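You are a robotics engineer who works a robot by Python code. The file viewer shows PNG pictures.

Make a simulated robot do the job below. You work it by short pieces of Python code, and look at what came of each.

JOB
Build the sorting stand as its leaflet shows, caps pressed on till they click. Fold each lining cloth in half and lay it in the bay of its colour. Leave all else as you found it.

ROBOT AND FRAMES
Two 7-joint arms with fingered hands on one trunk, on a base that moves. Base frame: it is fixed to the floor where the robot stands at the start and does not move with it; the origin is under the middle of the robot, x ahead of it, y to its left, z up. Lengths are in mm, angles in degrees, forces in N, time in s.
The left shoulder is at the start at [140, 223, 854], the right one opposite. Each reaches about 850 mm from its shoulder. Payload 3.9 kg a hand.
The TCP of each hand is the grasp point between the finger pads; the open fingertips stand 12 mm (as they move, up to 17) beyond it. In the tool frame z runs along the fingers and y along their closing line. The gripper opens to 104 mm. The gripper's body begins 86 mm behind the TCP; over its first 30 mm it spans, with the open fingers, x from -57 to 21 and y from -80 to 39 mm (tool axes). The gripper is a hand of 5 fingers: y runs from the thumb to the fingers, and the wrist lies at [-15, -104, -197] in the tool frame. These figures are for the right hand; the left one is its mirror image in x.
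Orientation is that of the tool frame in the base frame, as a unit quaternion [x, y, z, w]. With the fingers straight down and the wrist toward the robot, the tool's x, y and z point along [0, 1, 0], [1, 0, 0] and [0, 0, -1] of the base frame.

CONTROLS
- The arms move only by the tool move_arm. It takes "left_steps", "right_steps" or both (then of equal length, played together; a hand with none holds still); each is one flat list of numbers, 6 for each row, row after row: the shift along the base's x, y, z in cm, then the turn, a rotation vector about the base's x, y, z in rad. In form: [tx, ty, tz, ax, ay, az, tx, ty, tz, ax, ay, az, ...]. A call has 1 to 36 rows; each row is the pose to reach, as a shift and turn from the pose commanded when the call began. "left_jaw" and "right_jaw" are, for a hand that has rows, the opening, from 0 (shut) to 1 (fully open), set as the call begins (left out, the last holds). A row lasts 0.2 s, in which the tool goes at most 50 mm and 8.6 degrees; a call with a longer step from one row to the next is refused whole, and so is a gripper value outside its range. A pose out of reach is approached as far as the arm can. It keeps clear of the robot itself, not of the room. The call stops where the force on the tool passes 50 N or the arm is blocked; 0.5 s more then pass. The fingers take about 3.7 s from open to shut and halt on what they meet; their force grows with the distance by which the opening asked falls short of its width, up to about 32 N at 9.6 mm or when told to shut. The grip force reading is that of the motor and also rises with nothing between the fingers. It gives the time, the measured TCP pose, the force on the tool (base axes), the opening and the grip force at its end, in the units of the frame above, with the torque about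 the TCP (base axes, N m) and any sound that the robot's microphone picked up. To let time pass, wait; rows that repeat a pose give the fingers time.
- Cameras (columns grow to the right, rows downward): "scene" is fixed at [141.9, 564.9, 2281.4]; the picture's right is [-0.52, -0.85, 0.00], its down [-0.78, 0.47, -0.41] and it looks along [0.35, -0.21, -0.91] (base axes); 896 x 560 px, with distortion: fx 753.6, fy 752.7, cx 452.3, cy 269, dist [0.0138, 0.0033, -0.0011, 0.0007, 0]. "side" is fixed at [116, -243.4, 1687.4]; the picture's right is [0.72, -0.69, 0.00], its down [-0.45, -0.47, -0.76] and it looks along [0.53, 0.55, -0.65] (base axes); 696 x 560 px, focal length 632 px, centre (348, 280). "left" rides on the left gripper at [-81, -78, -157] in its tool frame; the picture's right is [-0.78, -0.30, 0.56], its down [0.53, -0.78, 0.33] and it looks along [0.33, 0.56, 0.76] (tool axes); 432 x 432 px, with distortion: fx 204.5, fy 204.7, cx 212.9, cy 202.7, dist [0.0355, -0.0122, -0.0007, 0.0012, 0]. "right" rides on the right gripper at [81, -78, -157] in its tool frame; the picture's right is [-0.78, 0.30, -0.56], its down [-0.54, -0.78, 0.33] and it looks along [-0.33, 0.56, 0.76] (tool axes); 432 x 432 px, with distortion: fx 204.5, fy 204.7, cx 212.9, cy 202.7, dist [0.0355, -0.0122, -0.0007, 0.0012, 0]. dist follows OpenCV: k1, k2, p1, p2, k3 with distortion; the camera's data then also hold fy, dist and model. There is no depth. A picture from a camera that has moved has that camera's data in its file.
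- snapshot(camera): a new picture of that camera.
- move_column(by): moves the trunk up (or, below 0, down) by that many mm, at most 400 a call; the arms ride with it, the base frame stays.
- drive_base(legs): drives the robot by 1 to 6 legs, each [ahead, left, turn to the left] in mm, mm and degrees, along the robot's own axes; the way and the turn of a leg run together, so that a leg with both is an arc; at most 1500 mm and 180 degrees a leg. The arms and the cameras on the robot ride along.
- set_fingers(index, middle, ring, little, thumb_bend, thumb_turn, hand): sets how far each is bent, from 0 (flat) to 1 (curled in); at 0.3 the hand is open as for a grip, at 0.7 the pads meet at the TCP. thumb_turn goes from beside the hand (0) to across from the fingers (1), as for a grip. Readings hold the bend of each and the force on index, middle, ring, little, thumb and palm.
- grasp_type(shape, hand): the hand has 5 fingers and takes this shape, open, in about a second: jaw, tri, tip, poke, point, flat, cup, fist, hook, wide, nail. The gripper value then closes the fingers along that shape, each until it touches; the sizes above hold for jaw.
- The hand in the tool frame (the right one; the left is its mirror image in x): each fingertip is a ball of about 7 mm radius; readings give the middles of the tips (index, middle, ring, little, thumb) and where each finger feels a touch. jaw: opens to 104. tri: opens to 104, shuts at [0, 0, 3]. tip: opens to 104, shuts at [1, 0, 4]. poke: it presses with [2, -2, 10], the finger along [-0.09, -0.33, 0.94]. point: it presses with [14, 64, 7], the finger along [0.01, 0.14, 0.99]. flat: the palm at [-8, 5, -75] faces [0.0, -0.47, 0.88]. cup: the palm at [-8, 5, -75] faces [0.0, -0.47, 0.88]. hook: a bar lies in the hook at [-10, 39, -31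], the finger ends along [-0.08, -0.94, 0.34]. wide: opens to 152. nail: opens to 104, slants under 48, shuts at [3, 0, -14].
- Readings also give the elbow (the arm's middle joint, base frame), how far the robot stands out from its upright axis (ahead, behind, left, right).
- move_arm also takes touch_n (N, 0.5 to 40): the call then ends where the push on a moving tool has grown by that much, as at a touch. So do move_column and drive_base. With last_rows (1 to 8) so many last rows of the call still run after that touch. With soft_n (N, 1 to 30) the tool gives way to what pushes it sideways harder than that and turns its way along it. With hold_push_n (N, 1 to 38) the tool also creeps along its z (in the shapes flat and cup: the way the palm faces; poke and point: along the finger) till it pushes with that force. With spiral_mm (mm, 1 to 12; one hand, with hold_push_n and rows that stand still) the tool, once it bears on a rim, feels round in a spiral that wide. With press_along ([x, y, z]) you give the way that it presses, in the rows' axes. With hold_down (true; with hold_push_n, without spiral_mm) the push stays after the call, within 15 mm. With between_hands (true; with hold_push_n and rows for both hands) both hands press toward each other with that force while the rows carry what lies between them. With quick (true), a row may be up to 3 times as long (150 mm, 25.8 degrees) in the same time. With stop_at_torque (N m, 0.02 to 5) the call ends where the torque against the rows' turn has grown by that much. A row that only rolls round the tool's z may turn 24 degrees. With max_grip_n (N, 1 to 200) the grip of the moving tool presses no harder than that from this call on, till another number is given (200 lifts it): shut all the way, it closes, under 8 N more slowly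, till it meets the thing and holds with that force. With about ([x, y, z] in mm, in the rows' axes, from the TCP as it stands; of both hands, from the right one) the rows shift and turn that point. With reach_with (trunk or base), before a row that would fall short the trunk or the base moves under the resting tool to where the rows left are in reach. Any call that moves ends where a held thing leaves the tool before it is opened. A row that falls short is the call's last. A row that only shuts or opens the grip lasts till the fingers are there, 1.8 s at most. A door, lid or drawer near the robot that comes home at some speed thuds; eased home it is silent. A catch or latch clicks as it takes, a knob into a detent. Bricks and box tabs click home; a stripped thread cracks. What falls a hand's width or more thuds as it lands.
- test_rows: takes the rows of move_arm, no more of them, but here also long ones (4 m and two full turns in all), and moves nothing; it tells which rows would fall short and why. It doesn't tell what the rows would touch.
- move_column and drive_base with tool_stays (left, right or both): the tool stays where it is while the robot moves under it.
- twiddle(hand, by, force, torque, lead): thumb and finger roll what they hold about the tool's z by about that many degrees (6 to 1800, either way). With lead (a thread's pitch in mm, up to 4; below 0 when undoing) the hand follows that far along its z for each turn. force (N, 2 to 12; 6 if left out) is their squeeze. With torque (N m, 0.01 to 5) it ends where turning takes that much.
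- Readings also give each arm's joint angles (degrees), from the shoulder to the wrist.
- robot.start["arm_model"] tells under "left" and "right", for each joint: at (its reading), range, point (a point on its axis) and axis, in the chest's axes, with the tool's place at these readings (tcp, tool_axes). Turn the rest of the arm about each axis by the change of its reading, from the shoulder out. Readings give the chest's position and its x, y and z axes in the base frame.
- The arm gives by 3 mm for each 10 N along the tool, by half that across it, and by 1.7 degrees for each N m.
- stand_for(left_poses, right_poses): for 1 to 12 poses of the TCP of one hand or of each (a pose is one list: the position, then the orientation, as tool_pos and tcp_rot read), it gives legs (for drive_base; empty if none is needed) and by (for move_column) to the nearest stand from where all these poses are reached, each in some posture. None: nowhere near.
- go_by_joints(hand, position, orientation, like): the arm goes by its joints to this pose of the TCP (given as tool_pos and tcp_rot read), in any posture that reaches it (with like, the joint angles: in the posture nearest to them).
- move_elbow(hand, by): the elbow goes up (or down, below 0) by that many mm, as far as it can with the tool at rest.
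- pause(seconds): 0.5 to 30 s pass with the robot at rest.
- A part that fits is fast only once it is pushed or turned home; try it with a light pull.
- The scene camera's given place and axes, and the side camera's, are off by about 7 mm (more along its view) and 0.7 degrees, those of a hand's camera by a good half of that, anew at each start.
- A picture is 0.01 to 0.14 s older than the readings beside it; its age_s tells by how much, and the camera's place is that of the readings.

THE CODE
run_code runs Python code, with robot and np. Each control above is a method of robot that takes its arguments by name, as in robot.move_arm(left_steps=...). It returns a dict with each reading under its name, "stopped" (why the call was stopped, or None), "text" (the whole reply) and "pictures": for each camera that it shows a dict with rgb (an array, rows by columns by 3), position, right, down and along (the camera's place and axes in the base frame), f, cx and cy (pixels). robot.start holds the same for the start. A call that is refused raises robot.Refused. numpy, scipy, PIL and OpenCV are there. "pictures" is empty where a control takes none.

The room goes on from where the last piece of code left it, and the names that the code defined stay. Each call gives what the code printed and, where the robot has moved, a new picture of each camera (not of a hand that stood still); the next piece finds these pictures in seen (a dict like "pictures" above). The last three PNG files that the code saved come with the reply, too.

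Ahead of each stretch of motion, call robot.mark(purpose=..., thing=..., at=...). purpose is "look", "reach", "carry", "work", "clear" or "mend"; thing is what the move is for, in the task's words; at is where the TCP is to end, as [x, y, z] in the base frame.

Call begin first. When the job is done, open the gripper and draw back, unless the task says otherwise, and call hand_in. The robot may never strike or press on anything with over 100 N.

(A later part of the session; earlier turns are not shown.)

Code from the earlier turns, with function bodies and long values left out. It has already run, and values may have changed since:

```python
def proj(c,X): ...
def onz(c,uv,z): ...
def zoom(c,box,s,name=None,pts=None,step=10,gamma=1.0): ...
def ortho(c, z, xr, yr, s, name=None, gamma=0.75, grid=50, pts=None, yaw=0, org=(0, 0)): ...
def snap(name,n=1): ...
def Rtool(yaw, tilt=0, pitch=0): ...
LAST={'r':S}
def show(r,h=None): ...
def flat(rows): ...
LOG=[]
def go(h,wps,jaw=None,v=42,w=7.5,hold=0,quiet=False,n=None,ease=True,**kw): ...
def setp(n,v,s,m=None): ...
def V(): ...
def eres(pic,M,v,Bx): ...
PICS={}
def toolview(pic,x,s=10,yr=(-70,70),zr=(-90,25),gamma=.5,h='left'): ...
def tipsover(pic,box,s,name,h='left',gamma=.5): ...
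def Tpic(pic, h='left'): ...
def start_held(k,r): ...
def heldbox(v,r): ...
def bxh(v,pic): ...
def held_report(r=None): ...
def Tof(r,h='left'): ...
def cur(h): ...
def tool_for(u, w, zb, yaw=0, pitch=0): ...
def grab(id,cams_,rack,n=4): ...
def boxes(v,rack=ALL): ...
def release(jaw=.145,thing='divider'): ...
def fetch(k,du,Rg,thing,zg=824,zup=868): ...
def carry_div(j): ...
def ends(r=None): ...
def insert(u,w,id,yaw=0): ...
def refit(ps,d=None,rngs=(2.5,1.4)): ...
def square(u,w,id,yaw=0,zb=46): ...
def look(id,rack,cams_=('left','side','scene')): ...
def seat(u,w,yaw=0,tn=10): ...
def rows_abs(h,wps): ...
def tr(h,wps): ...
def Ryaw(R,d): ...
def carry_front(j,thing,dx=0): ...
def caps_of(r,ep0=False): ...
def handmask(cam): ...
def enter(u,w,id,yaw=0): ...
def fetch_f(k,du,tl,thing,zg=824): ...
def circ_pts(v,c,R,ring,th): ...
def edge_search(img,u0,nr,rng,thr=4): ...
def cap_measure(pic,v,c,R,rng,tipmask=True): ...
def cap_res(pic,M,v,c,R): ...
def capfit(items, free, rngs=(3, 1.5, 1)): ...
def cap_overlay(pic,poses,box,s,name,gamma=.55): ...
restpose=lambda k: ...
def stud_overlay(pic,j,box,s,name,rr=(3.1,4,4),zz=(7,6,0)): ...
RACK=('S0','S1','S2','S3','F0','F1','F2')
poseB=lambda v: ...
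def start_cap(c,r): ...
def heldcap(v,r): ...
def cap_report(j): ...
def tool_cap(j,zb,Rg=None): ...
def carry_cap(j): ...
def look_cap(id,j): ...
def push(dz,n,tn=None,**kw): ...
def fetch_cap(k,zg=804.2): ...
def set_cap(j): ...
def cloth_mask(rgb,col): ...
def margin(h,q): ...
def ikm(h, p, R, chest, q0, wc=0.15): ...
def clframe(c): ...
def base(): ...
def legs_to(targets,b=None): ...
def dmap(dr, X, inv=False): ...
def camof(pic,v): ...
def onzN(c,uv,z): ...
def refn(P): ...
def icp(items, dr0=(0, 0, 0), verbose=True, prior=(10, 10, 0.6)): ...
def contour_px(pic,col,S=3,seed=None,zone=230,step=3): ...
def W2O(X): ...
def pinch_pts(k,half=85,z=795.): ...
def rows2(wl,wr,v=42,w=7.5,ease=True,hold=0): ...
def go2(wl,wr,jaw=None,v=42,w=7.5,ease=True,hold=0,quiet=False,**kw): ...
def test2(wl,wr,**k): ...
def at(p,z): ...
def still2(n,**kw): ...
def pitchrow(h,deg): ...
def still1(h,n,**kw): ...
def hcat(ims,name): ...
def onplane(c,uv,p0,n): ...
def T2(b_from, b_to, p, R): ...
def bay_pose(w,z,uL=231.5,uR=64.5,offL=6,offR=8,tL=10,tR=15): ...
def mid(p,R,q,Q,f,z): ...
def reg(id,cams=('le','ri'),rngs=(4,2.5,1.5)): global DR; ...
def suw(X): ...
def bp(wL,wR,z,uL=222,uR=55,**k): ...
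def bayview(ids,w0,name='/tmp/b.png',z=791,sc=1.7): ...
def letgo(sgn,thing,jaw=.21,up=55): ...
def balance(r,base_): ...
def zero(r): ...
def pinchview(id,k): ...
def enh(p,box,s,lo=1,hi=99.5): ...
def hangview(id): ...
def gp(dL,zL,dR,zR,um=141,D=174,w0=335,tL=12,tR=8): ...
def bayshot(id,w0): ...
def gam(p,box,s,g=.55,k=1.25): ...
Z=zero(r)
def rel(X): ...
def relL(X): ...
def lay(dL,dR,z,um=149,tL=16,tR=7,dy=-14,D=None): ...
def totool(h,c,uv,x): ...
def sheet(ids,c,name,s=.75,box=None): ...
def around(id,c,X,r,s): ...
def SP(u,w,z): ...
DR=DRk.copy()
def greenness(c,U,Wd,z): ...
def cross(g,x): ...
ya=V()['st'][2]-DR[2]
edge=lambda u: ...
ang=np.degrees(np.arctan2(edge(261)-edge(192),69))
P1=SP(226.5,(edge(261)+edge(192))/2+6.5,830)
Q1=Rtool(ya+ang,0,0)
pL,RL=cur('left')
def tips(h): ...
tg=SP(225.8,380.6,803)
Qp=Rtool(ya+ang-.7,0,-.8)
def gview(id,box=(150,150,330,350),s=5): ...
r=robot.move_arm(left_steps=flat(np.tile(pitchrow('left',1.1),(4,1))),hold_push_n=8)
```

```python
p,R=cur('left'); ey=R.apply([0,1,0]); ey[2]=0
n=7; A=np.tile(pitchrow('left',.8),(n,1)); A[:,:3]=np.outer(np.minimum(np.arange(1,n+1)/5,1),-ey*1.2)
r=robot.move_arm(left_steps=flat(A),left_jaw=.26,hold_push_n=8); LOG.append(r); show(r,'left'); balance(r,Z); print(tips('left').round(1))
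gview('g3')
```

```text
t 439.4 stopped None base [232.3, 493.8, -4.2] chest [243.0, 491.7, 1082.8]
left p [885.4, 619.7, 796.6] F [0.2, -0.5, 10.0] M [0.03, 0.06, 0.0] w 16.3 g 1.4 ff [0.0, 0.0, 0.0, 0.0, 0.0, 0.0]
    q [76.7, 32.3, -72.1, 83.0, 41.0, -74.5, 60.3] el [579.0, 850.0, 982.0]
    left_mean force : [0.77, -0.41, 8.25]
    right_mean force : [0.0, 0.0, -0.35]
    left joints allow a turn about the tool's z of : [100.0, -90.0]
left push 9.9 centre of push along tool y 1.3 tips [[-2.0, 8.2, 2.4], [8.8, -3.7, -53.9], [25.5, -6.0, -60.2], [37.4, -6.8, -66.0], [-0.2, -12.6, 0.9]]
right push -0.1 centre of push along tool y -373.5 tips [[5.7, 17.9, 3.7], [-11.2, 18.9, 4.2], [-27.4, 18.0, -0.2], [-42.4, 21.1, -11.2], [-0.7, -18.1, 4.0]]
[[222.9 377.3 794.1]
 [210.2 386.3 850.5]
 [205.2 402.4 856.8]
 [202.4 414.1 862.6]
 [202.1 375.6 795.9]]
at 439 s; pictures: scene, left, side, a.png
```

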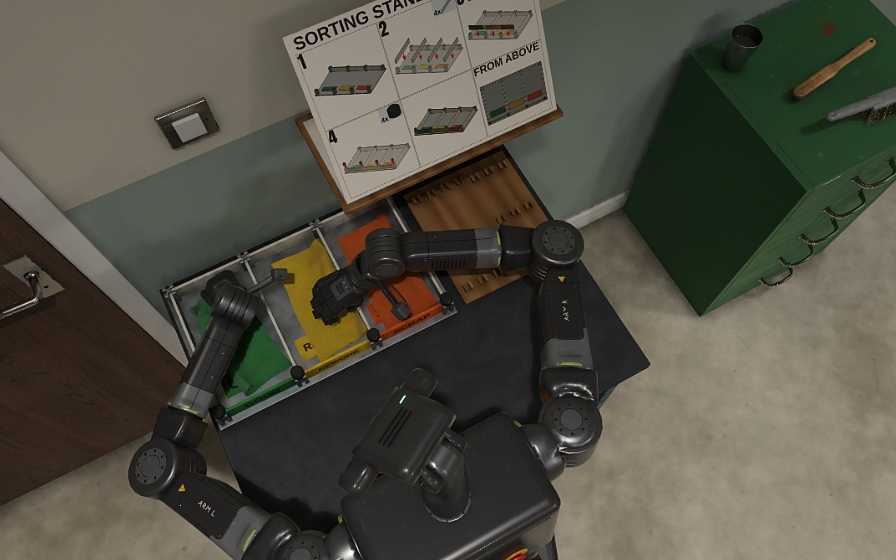

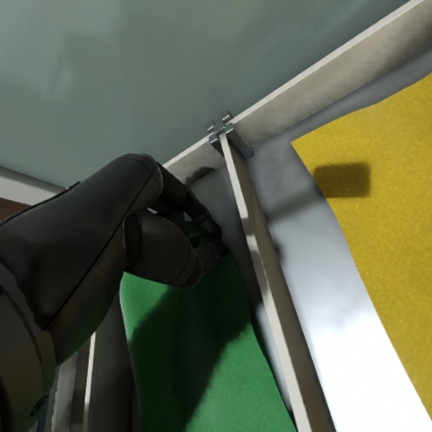

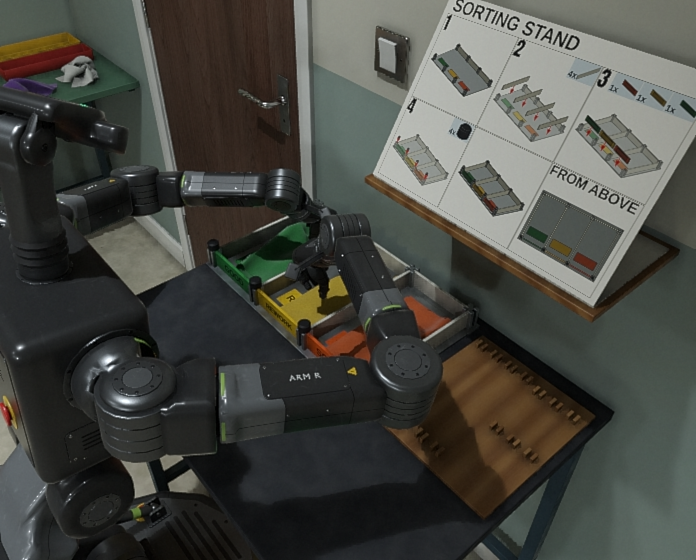

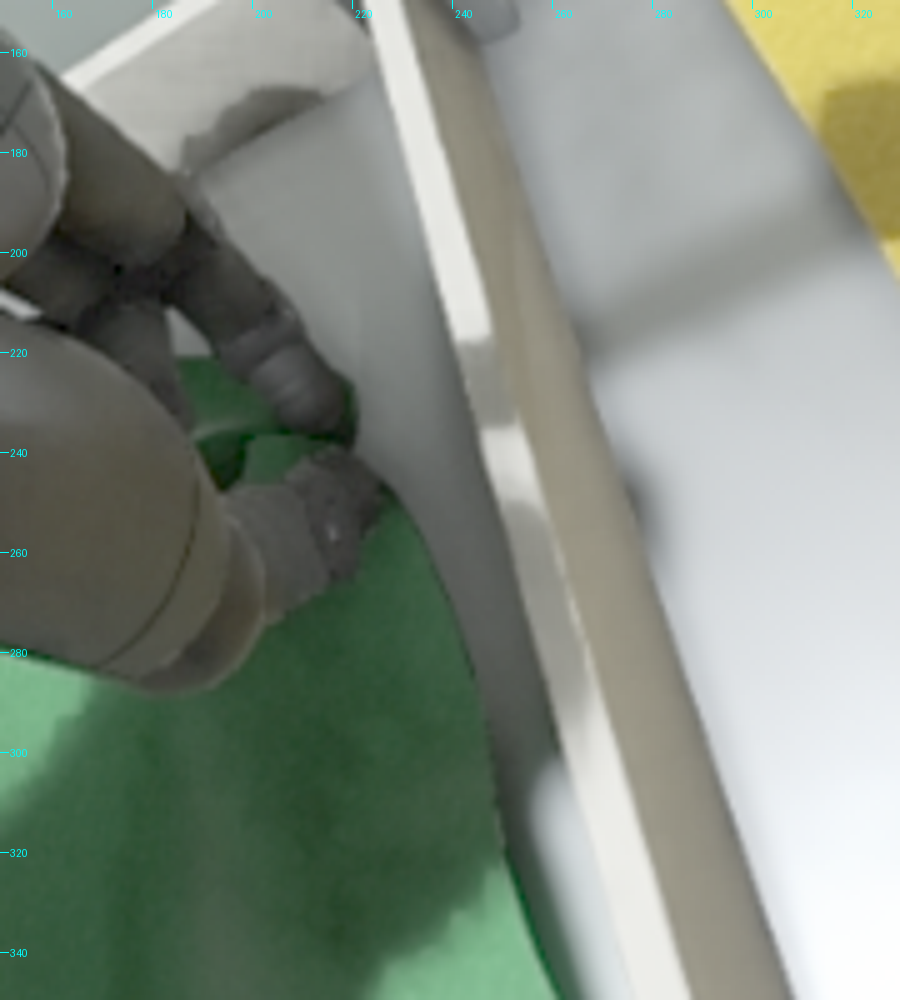

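```python
pl=snap('left',10)
a=np.asarray(pl['rgb']).astype(float); b=dict(pl); b['rgb']=np.clip(a*4.0,0,255).astype(np.uint8)
hcat([zoom(b,(175,200,255,290),10,None,step=10,gamma=.8),zoom(PICS['g3si']['pic'],(230,195,330,290),8,None,step=10,gamma=.6)],'/tmp/a.png')
bayview(['g3le','g3sc','g3si'],332,'/tmp/b.png',sc=2.6)
```

```text
at 439 s; pictures: a.png, b.png
```

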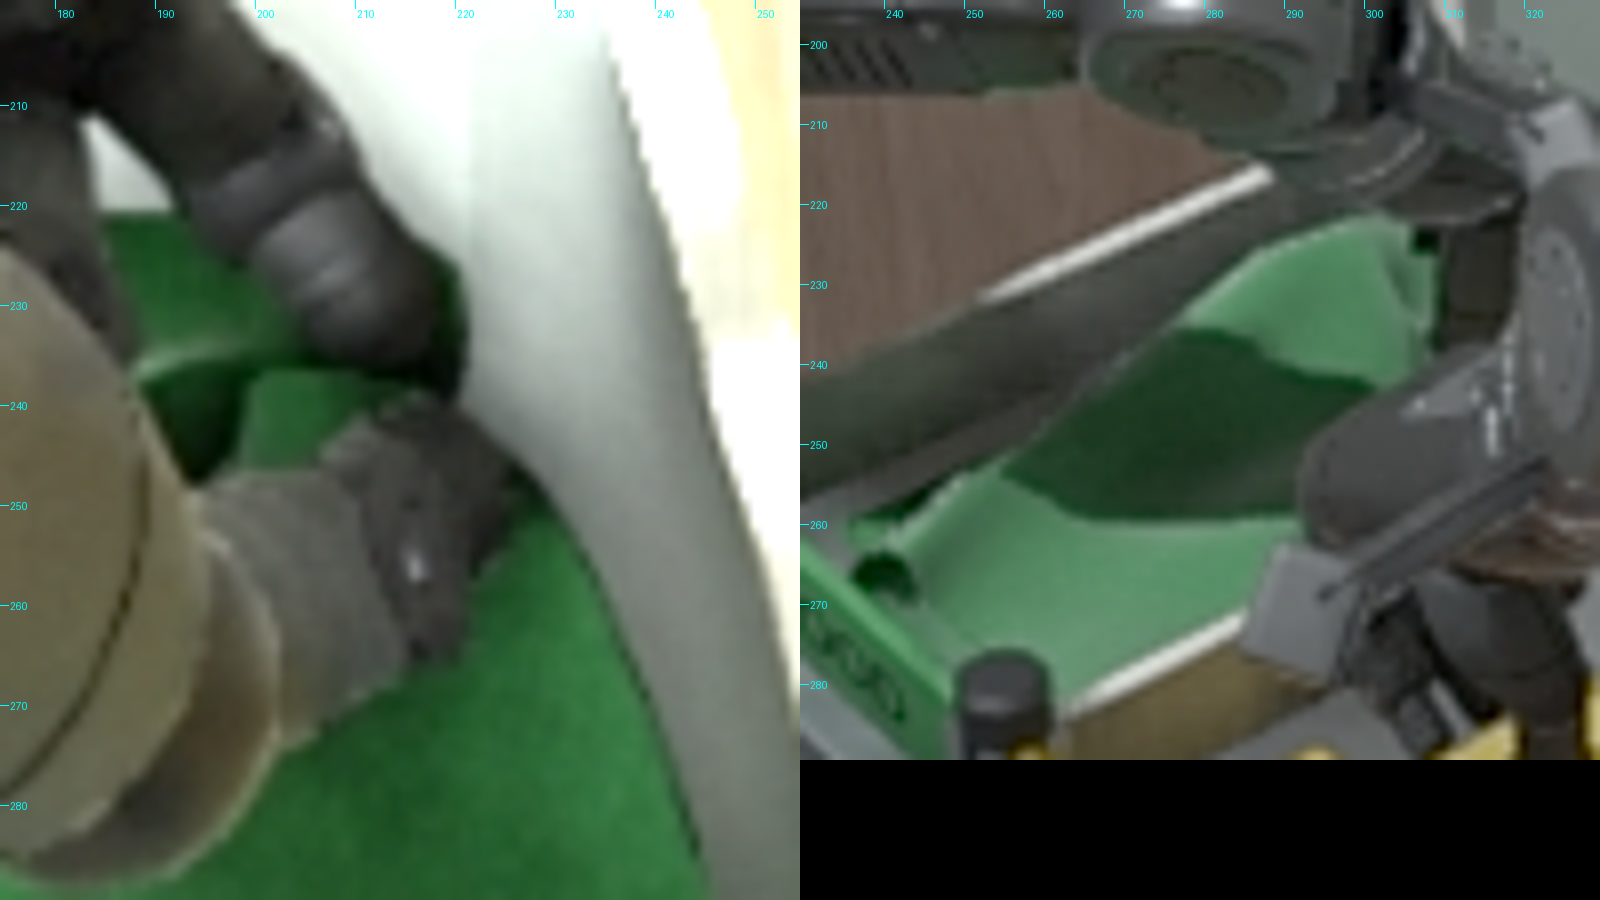

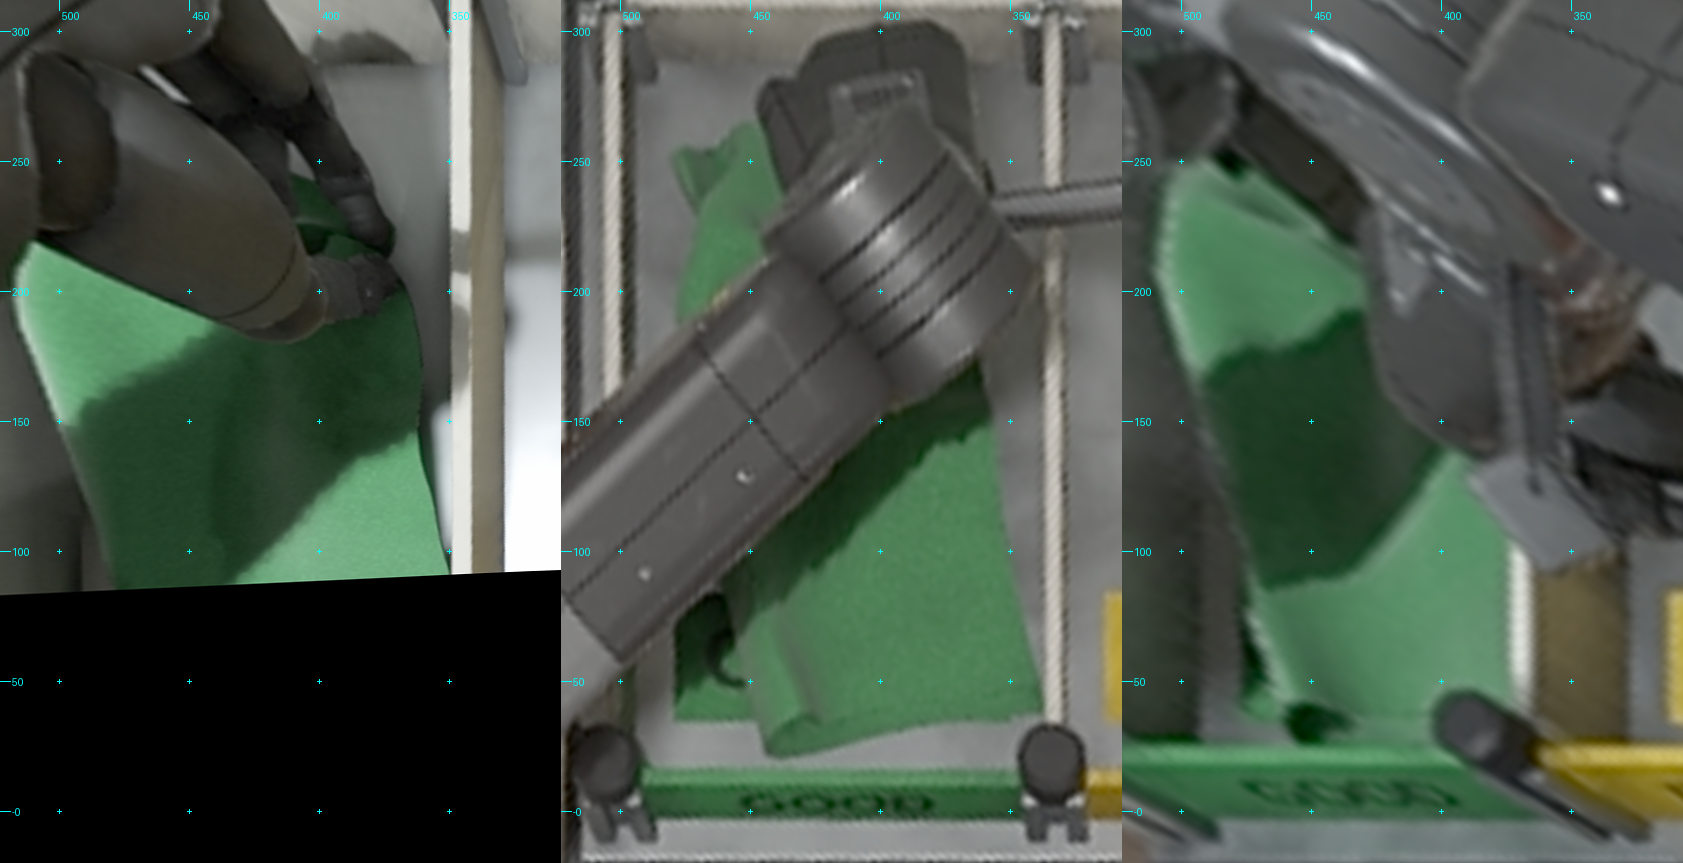

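```python
r=still1('left',5,left_jaw=0,hold_push_n=6); print(r['left_fingertips'])
gview('g4')
pl=PICS['g4le']['pic']; b=dict(pl); b['rgb']=np.clip(np.asarray(pl['rgb']).astype(float)*4.0,0,255).astype(np.uint8)
zoom(b,(175,200,255,290),10,'/tmp/a.png',step=10,gamma=.8)
```

```text
t 441.1 stopped None base [232.3, 493.8, -4.2] chest [243.7, 491.9, 1082.7]
left p [885.1, 619.5, 795.7] F [0.5, 0.0, 5.6] M [0.06, 0.05, 0.04] w 8.3 g 14.7 ff [0.0, 0.0, 0.0, 0.0, 0.0, 0.0]
    q [76.7, 32.2, -72.1, 83.0, 41.0, -74.7, 60.3] el [579.0, 850.0, 981.0]
    left_mean force : [0.24, -0.17, 5.53]
    right_mean force : [0.06, 0.02, -0.35]
    left joints allow a turn about the tool's z of : [100.0, -90.0]
[[-5.3, 2.2, 1.0], [8.4, -1.9, -59.3], [24.4, -4.1, -65.4], [36.5, -6.2, -69.6], [1.2, -5.8, 0.2]]
at 441 s; pictures: scene, left, side, a.png
```

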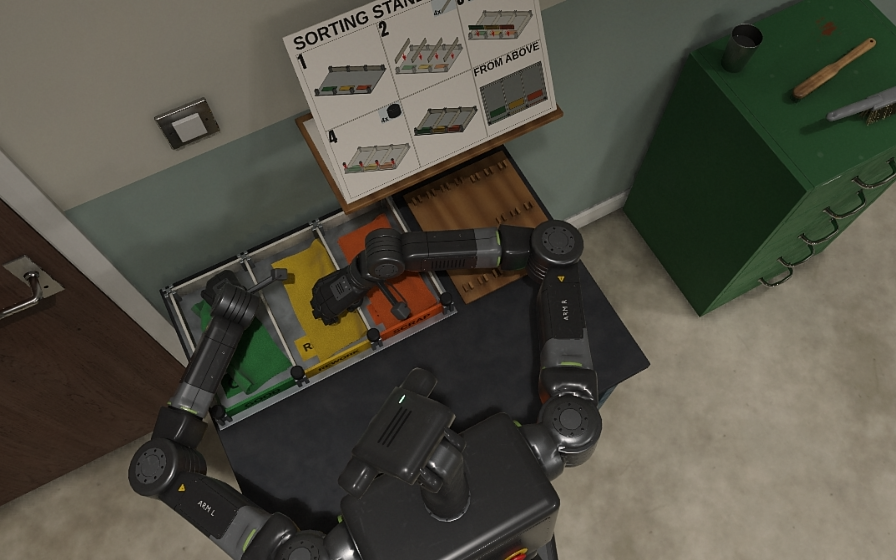

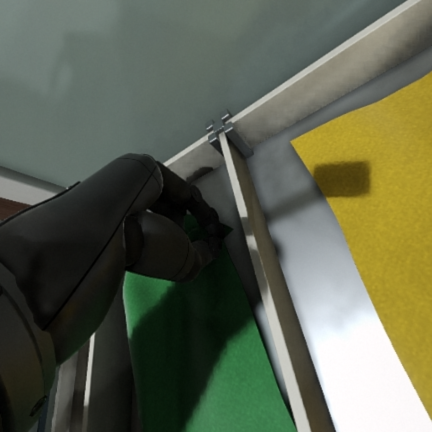

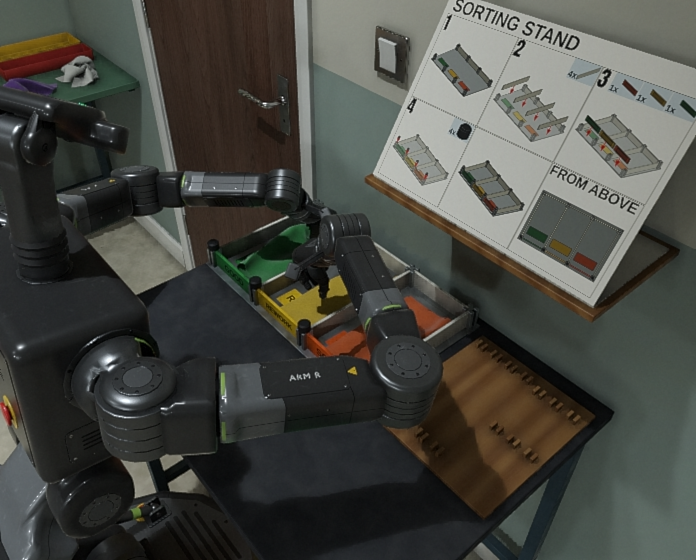

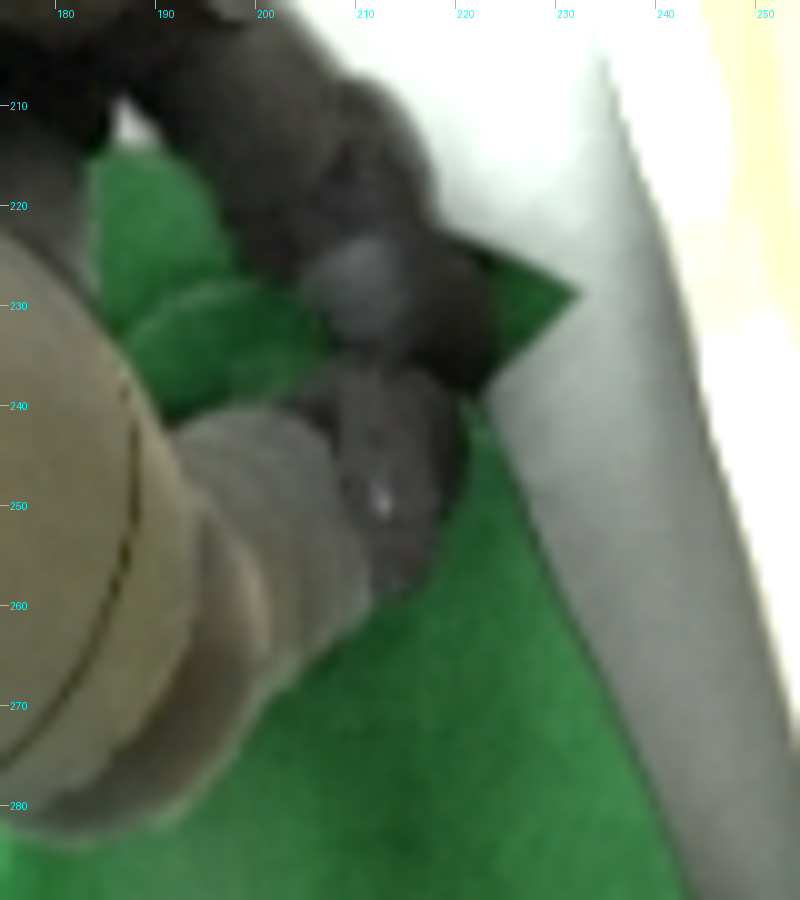

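```python
zs=np.array([3,8,14,20]); A=np.zeros((len(zs),6)); A[:,2]=zs/10
r=robot.move_arm(left_steps=flat(A)); LOG.append(r); show(r,'left'); print(r['left_fingertips'])
gview('g5')
def bright(id,box=(160,180,290,300),s=7,k=3.):
    pl=PICS[id+'le']['pic']; b=dict(pl); b['rgb']=np.clip(np.asarray(pl['rgb']).astype(float)*k,0,255).astype(np.uint8)
    return zoom(b,box,s,None,step=10,gamma=.8)
hcat([bright('g5'),zoom(PICS['g5si']['pic'],(230,195,330,290),8,None,step=10,gamma=.6)],'/tmp/a.png')
bayview(['g5le','g5sc','g5si'],332,'/tmp/b.png',sc=2.6)
```

```text
t 442.6 stopped stopped in row 4 (left hand): the held thing left the tool; the commanded pose is now the measured one base [232.3, 493.8, -4.2] chest [244.5, 492.0, 1082.7]
left p [884.3, 620.2, 812.5] F [0.5, -0.7, -0.1] M [0.09, 0.06, 0.02] w 0.0 g 0.0 ff [0.0, 0.1, 0.1, 0.0, 0.1, 0.0]
    q [78.0, 32.5, -71.2, 84.1, 42.2, -76.8, 59.6] el [580.0, 851.0, 988.0]
    left joints allow a turn about the tool's z of : [100.0, -90.0]
    stopped in row 4 (left hand) : the held thing left the tool; the commanded pose is now the measured one
[[-3.5, 2.6, 2.7], [8.5, -3.7, -52.5], [24.9, -6.6, -61.0], [36.2, -8.1, -67.2], [3.0, -5.8, 1.8]]
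at 443 s; pictures: scene, left, side, a.png, b.png
```

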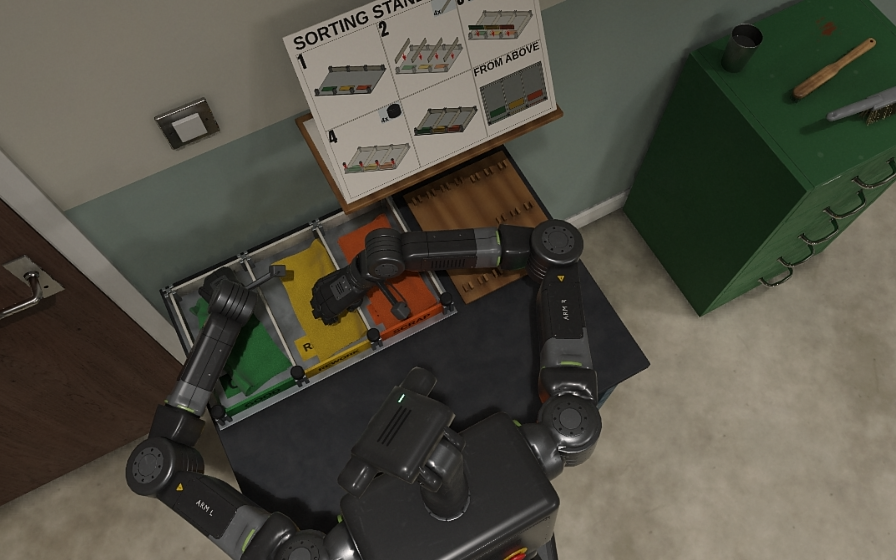

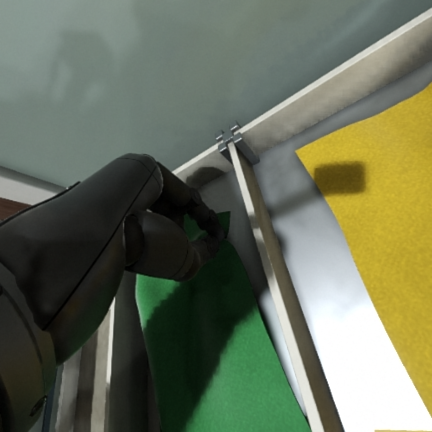

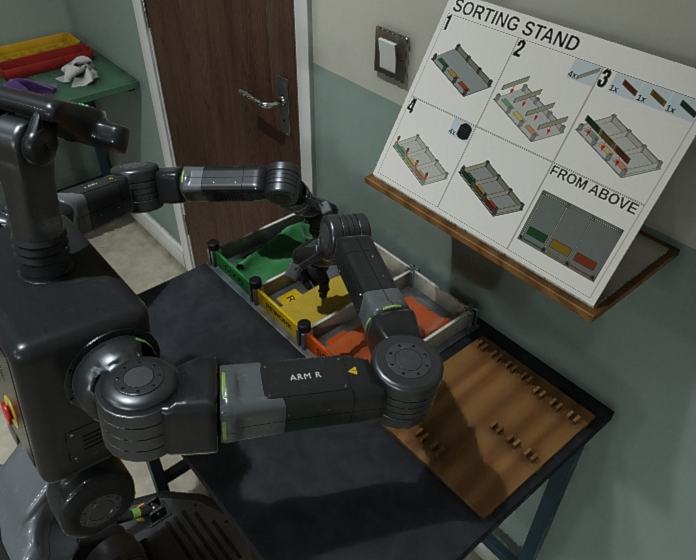

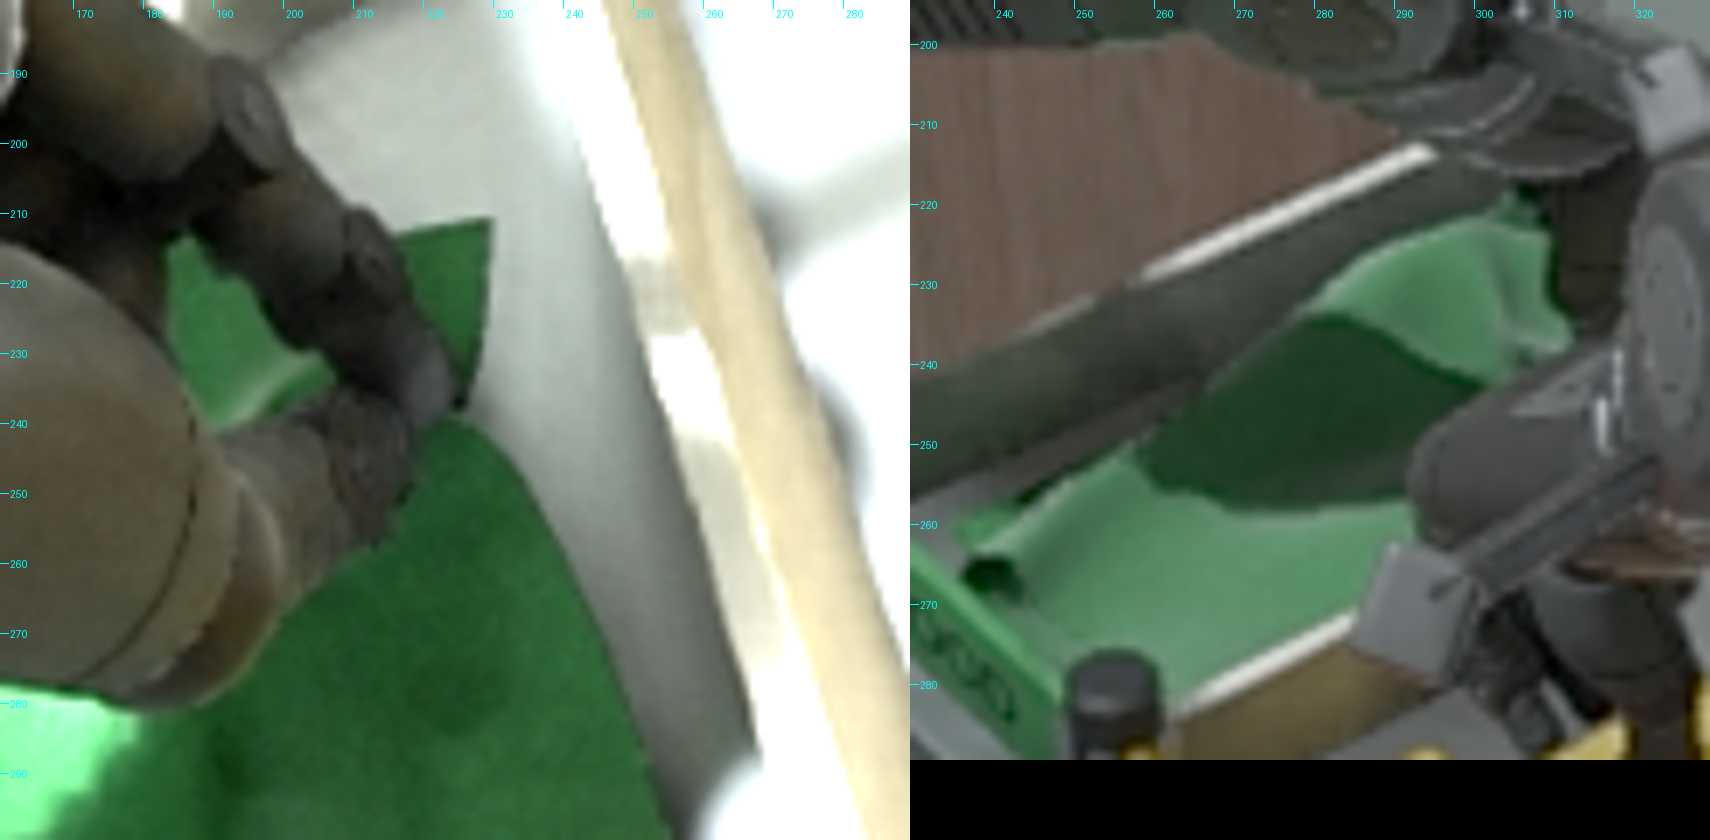

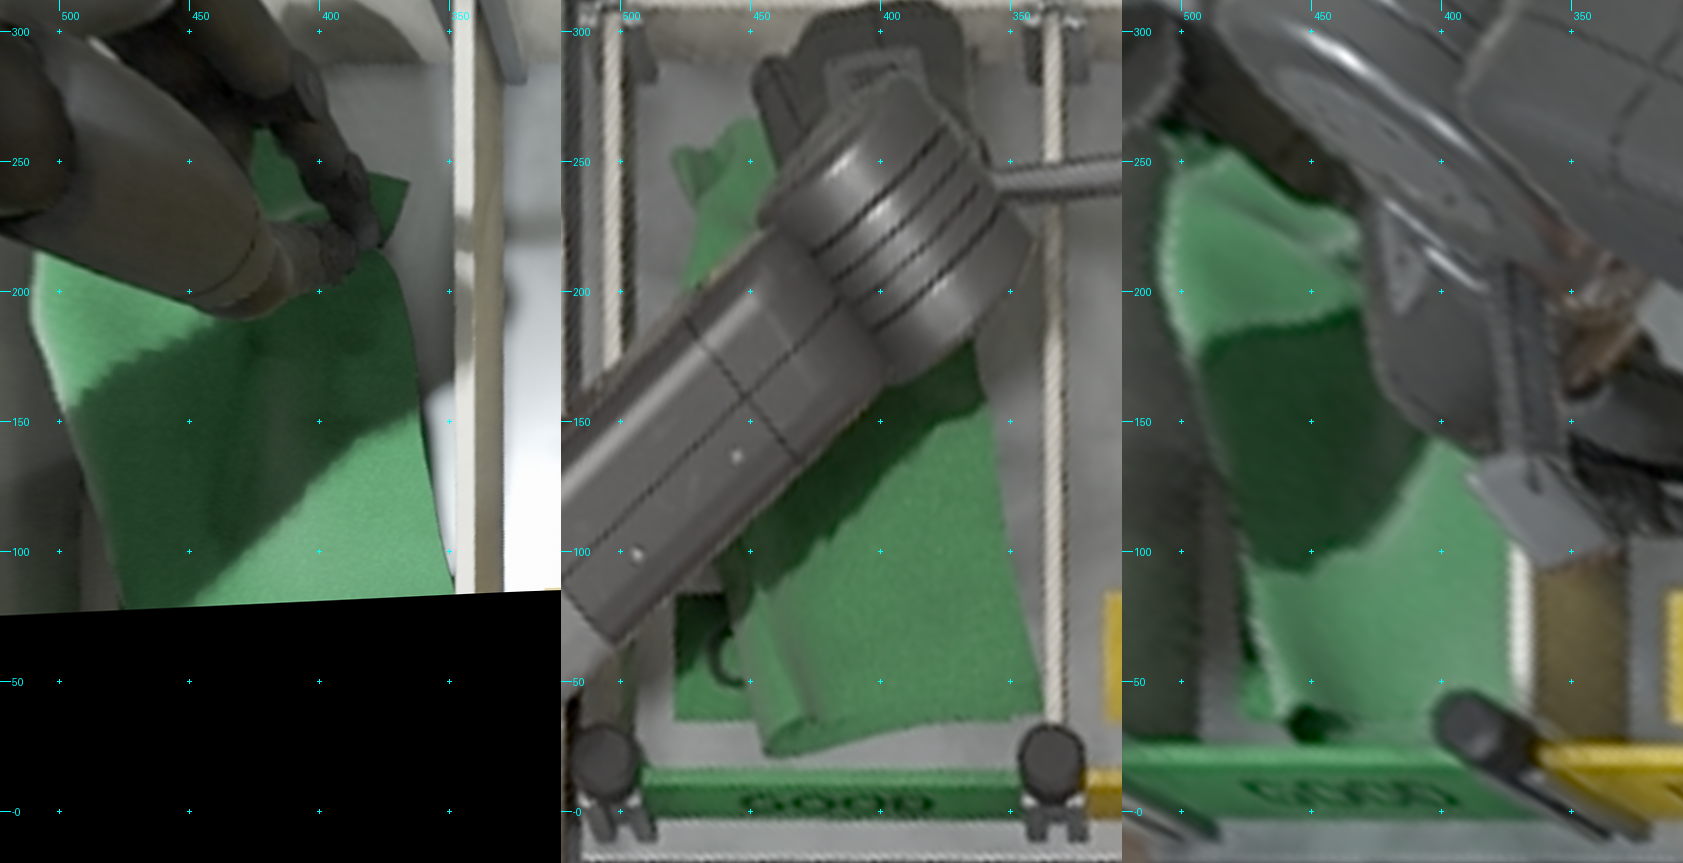

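```python
p,R=cur('left')
r=go('left',[(at(p,822)+[0,1,0],R),(at(p,842)+[0,6,0],R)],jaw=.2,n=4)
r=robot.grasp_type(shape='tri',hand='left'); LOG.append(r); show(r,'left'); print(r['left_fingertips'])
gview('g6')
hcat([bright('g6',box=(140,170,290,320),s=6,k=2.5),zoom(PICS['g6si']['pic'],(230,195,330,290),8,None,step=10,gamma=.6)],'/tmp/a.png')
bayview(['g6le','g6sc','g6si'],332,'/tmp/b.png',sc=2.6)
```

```text
t 444.6 stopped None base [232.3, 493.8, -4.2] chest [244.5, 492.1, 1082.7]
left p [884.1, 626.7, 841.5] F [0.6, -0.5, 0.0] M [0.07, 0.08, 0.03] w 17.8 g 0.0 ff [0.1, 0.1, 0.0, 0.1, 0.0, 0.0]
    q [80.2, 33.4, -69.5, 85.3, 44.3, -79.6, 57.9] el [581.0, 856.0, 1000.0]
    left joints allow a turn about the tool's z of : [110.0, -90.0]
t 445.5 stopped None base [232.3, 493.8, -4.2] chest [244.5, 492.1, 1082.7]
left p [884.2, 626.9, 841.3] F [0.6, -0.5, 0.1] M [0.06, 0.09, 0.02] w 93.0 g 0.0 ff [0.0, 0.1, 0.1, 0.0, 0.0, 0.0]
    q [80.2, 33.5, -69.5, 85.3, 44.3, -79.6, 58.0] el [581.0, 856.0, 1000.0]
[[-8.8, 58.3, 2.5], [8.6, 54.5, 4.0], [24.7, -6.5, -55.4], [35.7, -9.6, -61.3], [-0.6, -59.5, 0.8]]
at 447 s; pictures: scene, left, side, a.png, b.png
```

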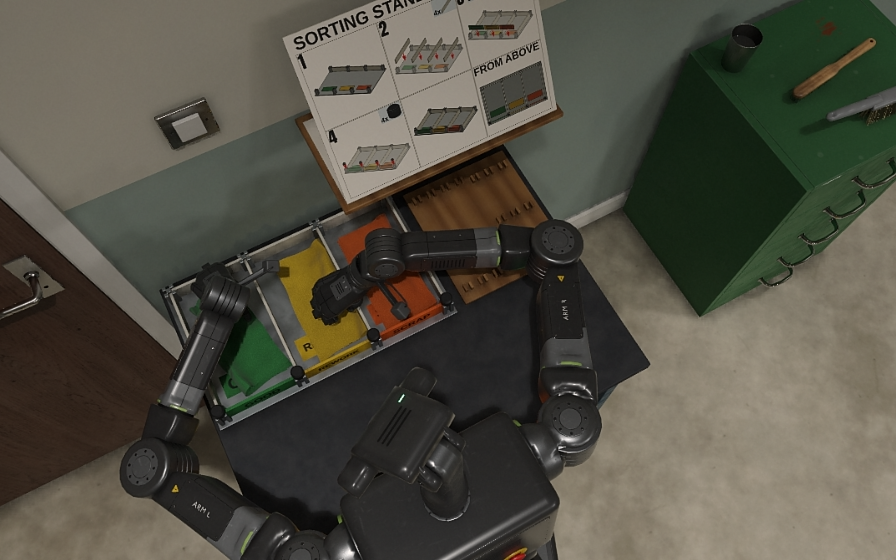

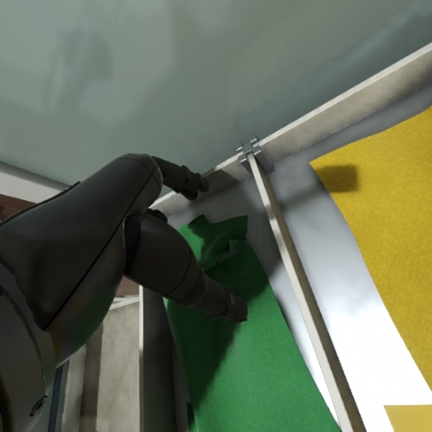

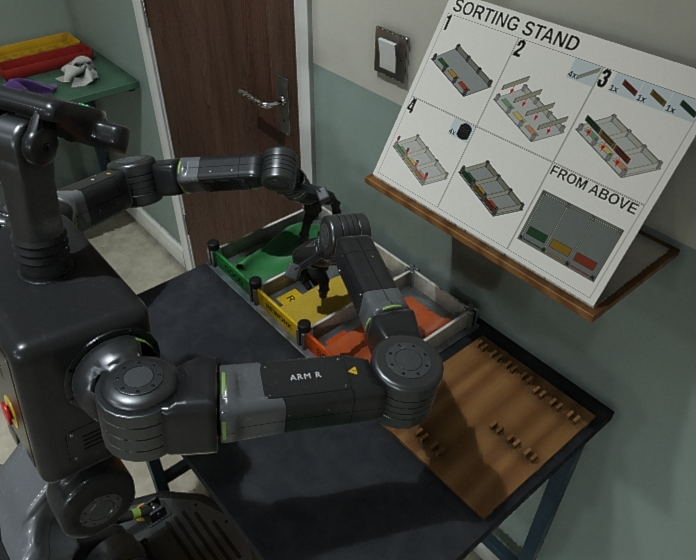

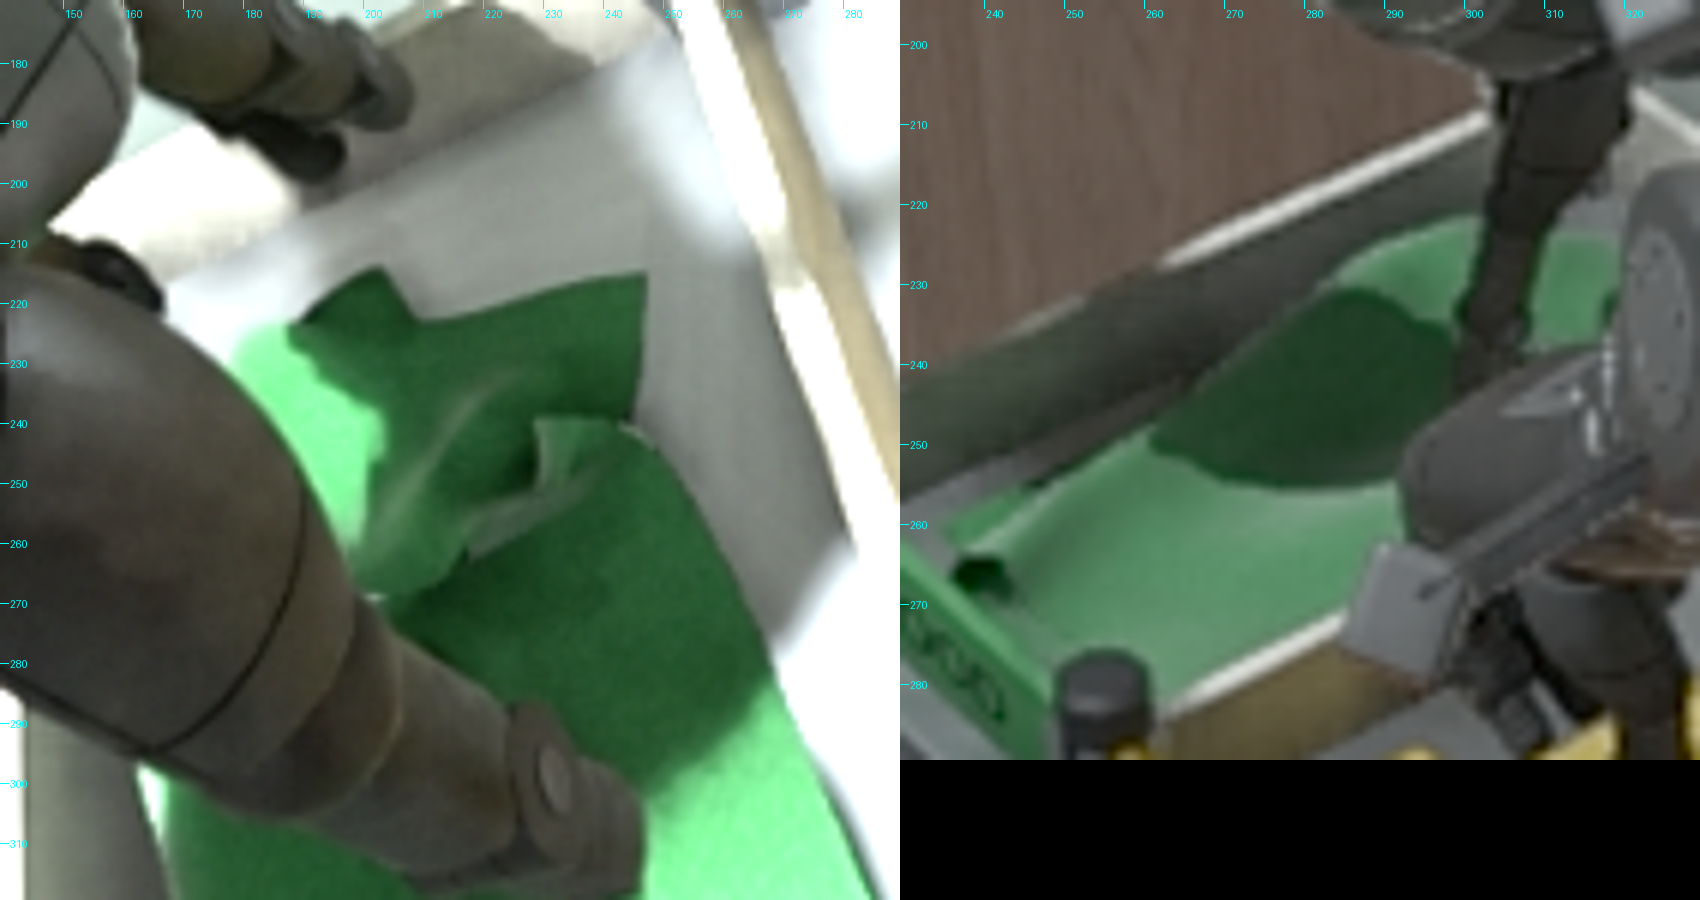

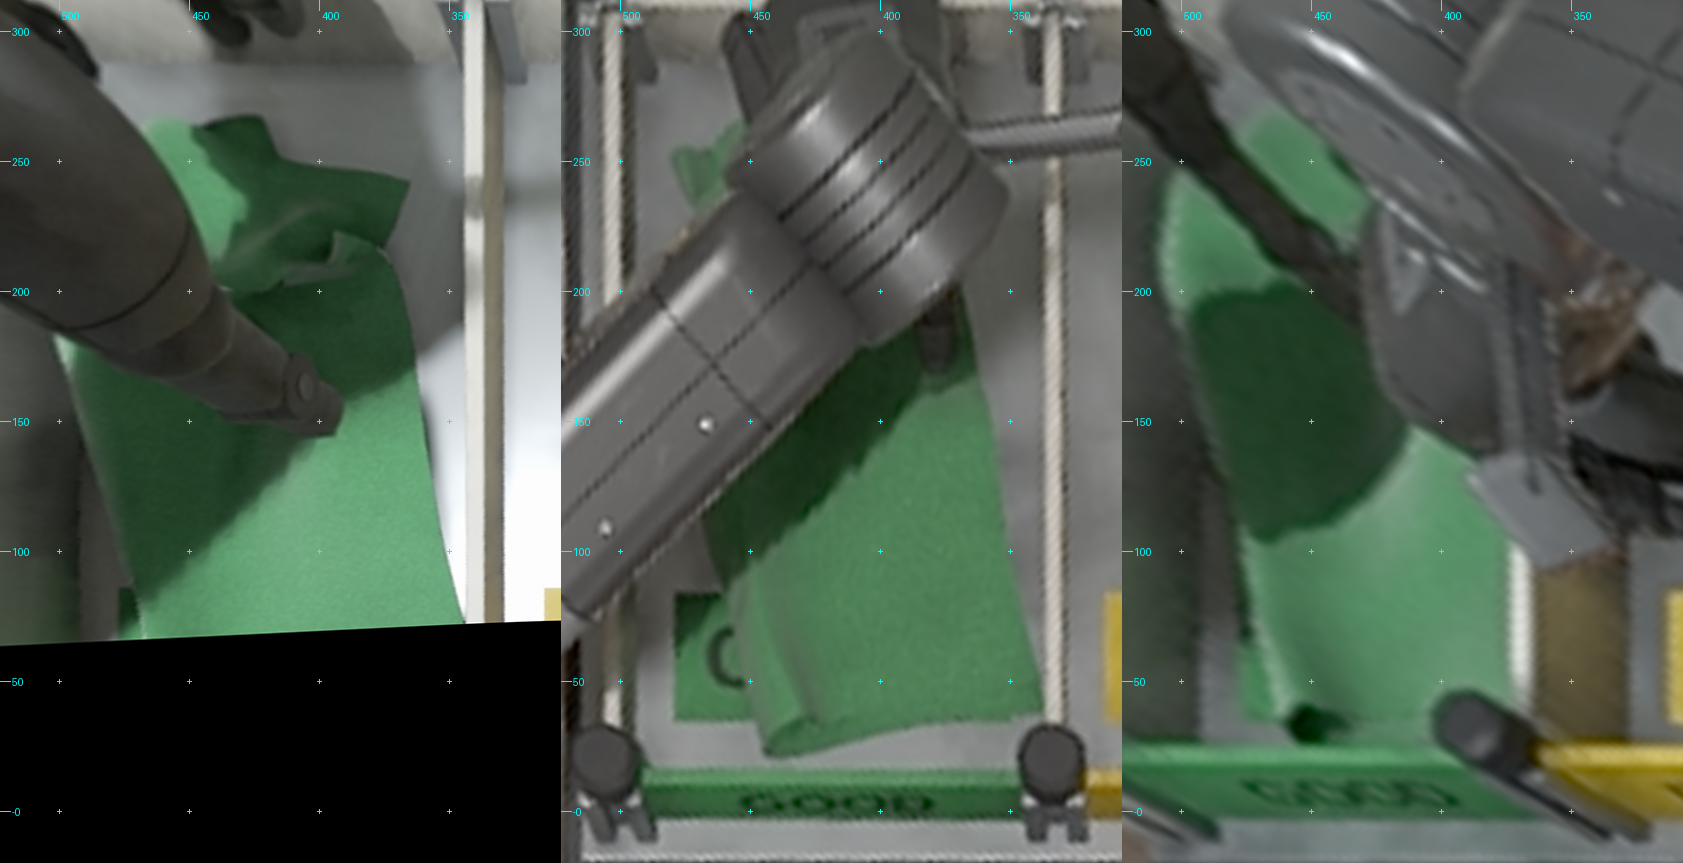

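```python
pl=snap('left',16); PICS['g6le']['pic']=pl; reg('g6')
v=V(); s=v['st']; c=dict(camof(PICS['g6le'],v)); a=np.asarray(pl['rgb']).astype(float)
g=np.clip((a-[5,15,5])*4.2,0,255); c['rgb']=g.astype(np.uint8)
hcat([ortho(c,790.5,(185,295),(345,475),7,None,yaw=np.radians(s[2]),org=s[:2],gamma=1,grid=10),zoom(c,(175,205,260,280),10,None,step=10,gamma=1)],'/tmp/a.png')
print(suw(c['position']))
```

```text
g6le 277 med|e| 0.16; g6ri 565 med|e| 0.29; 
dr_g6 [-0.49  2.7   0.29] +- [0.34 0.36 0.05]
n_g6le [ 0.03 -0.06 -0.28  0.01 -0.02 -0.05] +- [0.28 0.32 0.22 0.06 0.06 0.05]
n_g6ri [-0.02 -0.03  0.27 -0.04  0.02  0.03] +- [0.31 0.32 0.27 0.05 0.05 0.05]
[152.98 295.37 994.02]
at 450 s; pictures: a.png
```

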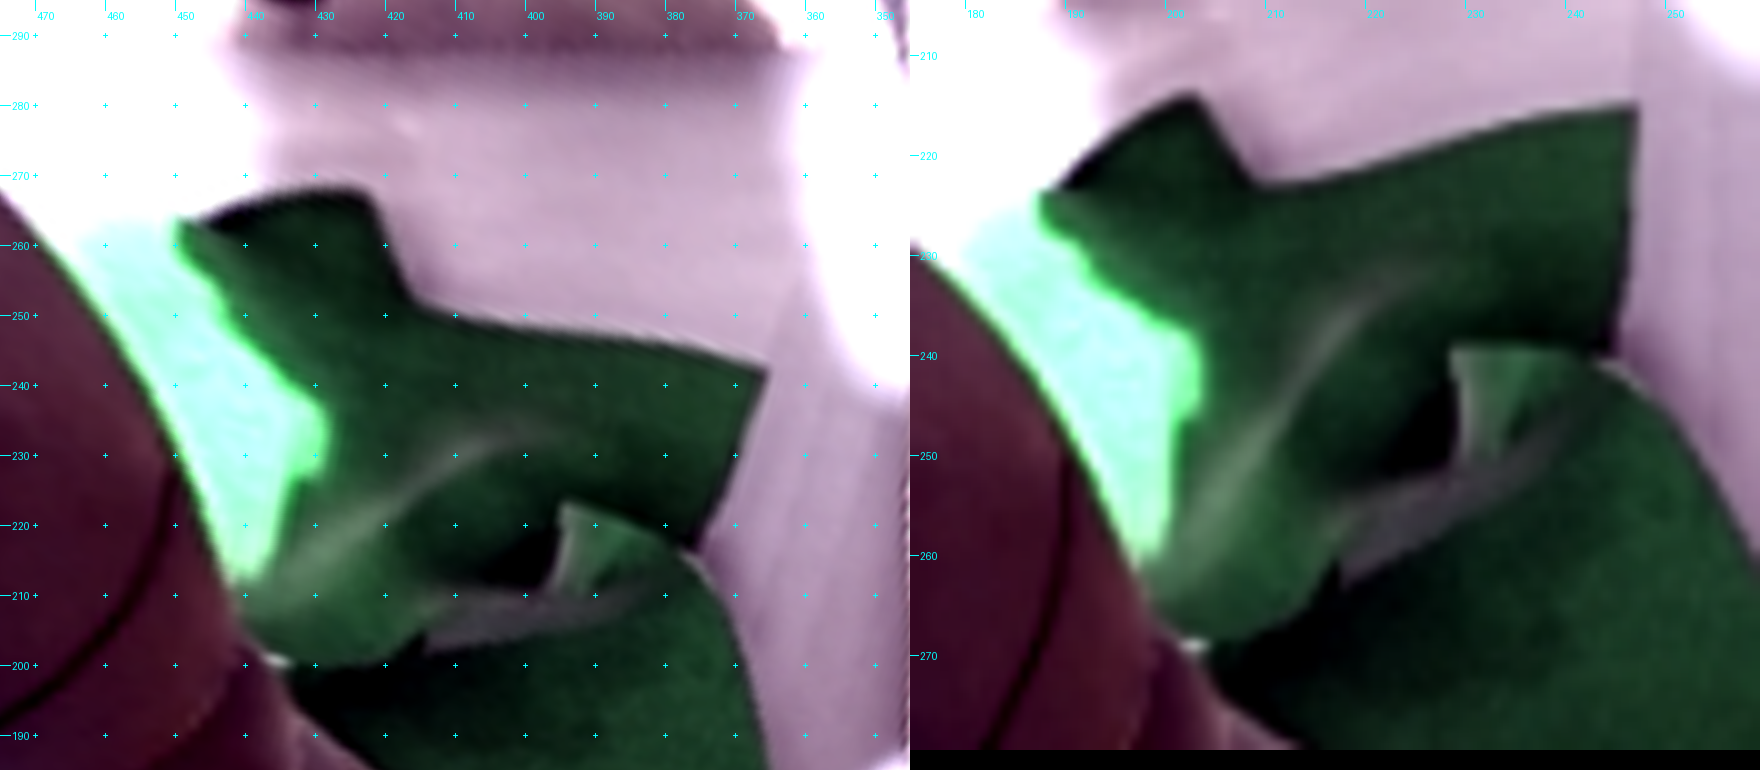

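```python
v=V(); c=camof(PICS['g6le'],v)
cand=np.array([onz(c,np.array([202.5,214.]),z) for z in (790.5,800,810,820)]); print(np.array([suw(x) for x in cand]).round(0))
ims=[]
for k,box,sc in [('g6si',(285,205,345,265),9),('g6sc',(180,275,240,335),9),('g5si',(285,205,345,265),9)]:
    cc=camof(PICS[k],v); ims.append(zoom(cc,box,sc,None,pts=proj(cc,cand),gamma=.55))
hcat(ims,'/tmp/a.png')
ims=[]
for k in ['g5le','g4le','g3le']:
    cc=dict(camof(PICS[k],v)); cc['rgb']=np.clip(np.asarray(cc['rgb']).astype(float)*3,0,255).astype(np.uint8); ims.append(zoom(cc,(170,190,240,260),8,None,pts=proj(cc,cand),gamma=.8))
hcat(ims,'/tmp/b.png')
cc=camof(PICS['g6ri'],v); zoom(cc,(200,100,400,300),4,'/tmp/c.png',pts=proj(cc,cand),gamma=.55)
```

```text
[[268. 423. 790.]
 [262. 417. 800.]
 [257. 411. 810.]
 [251. 405. 820.]]
at 450 s; pictures: a.png, b.png, c.png
```

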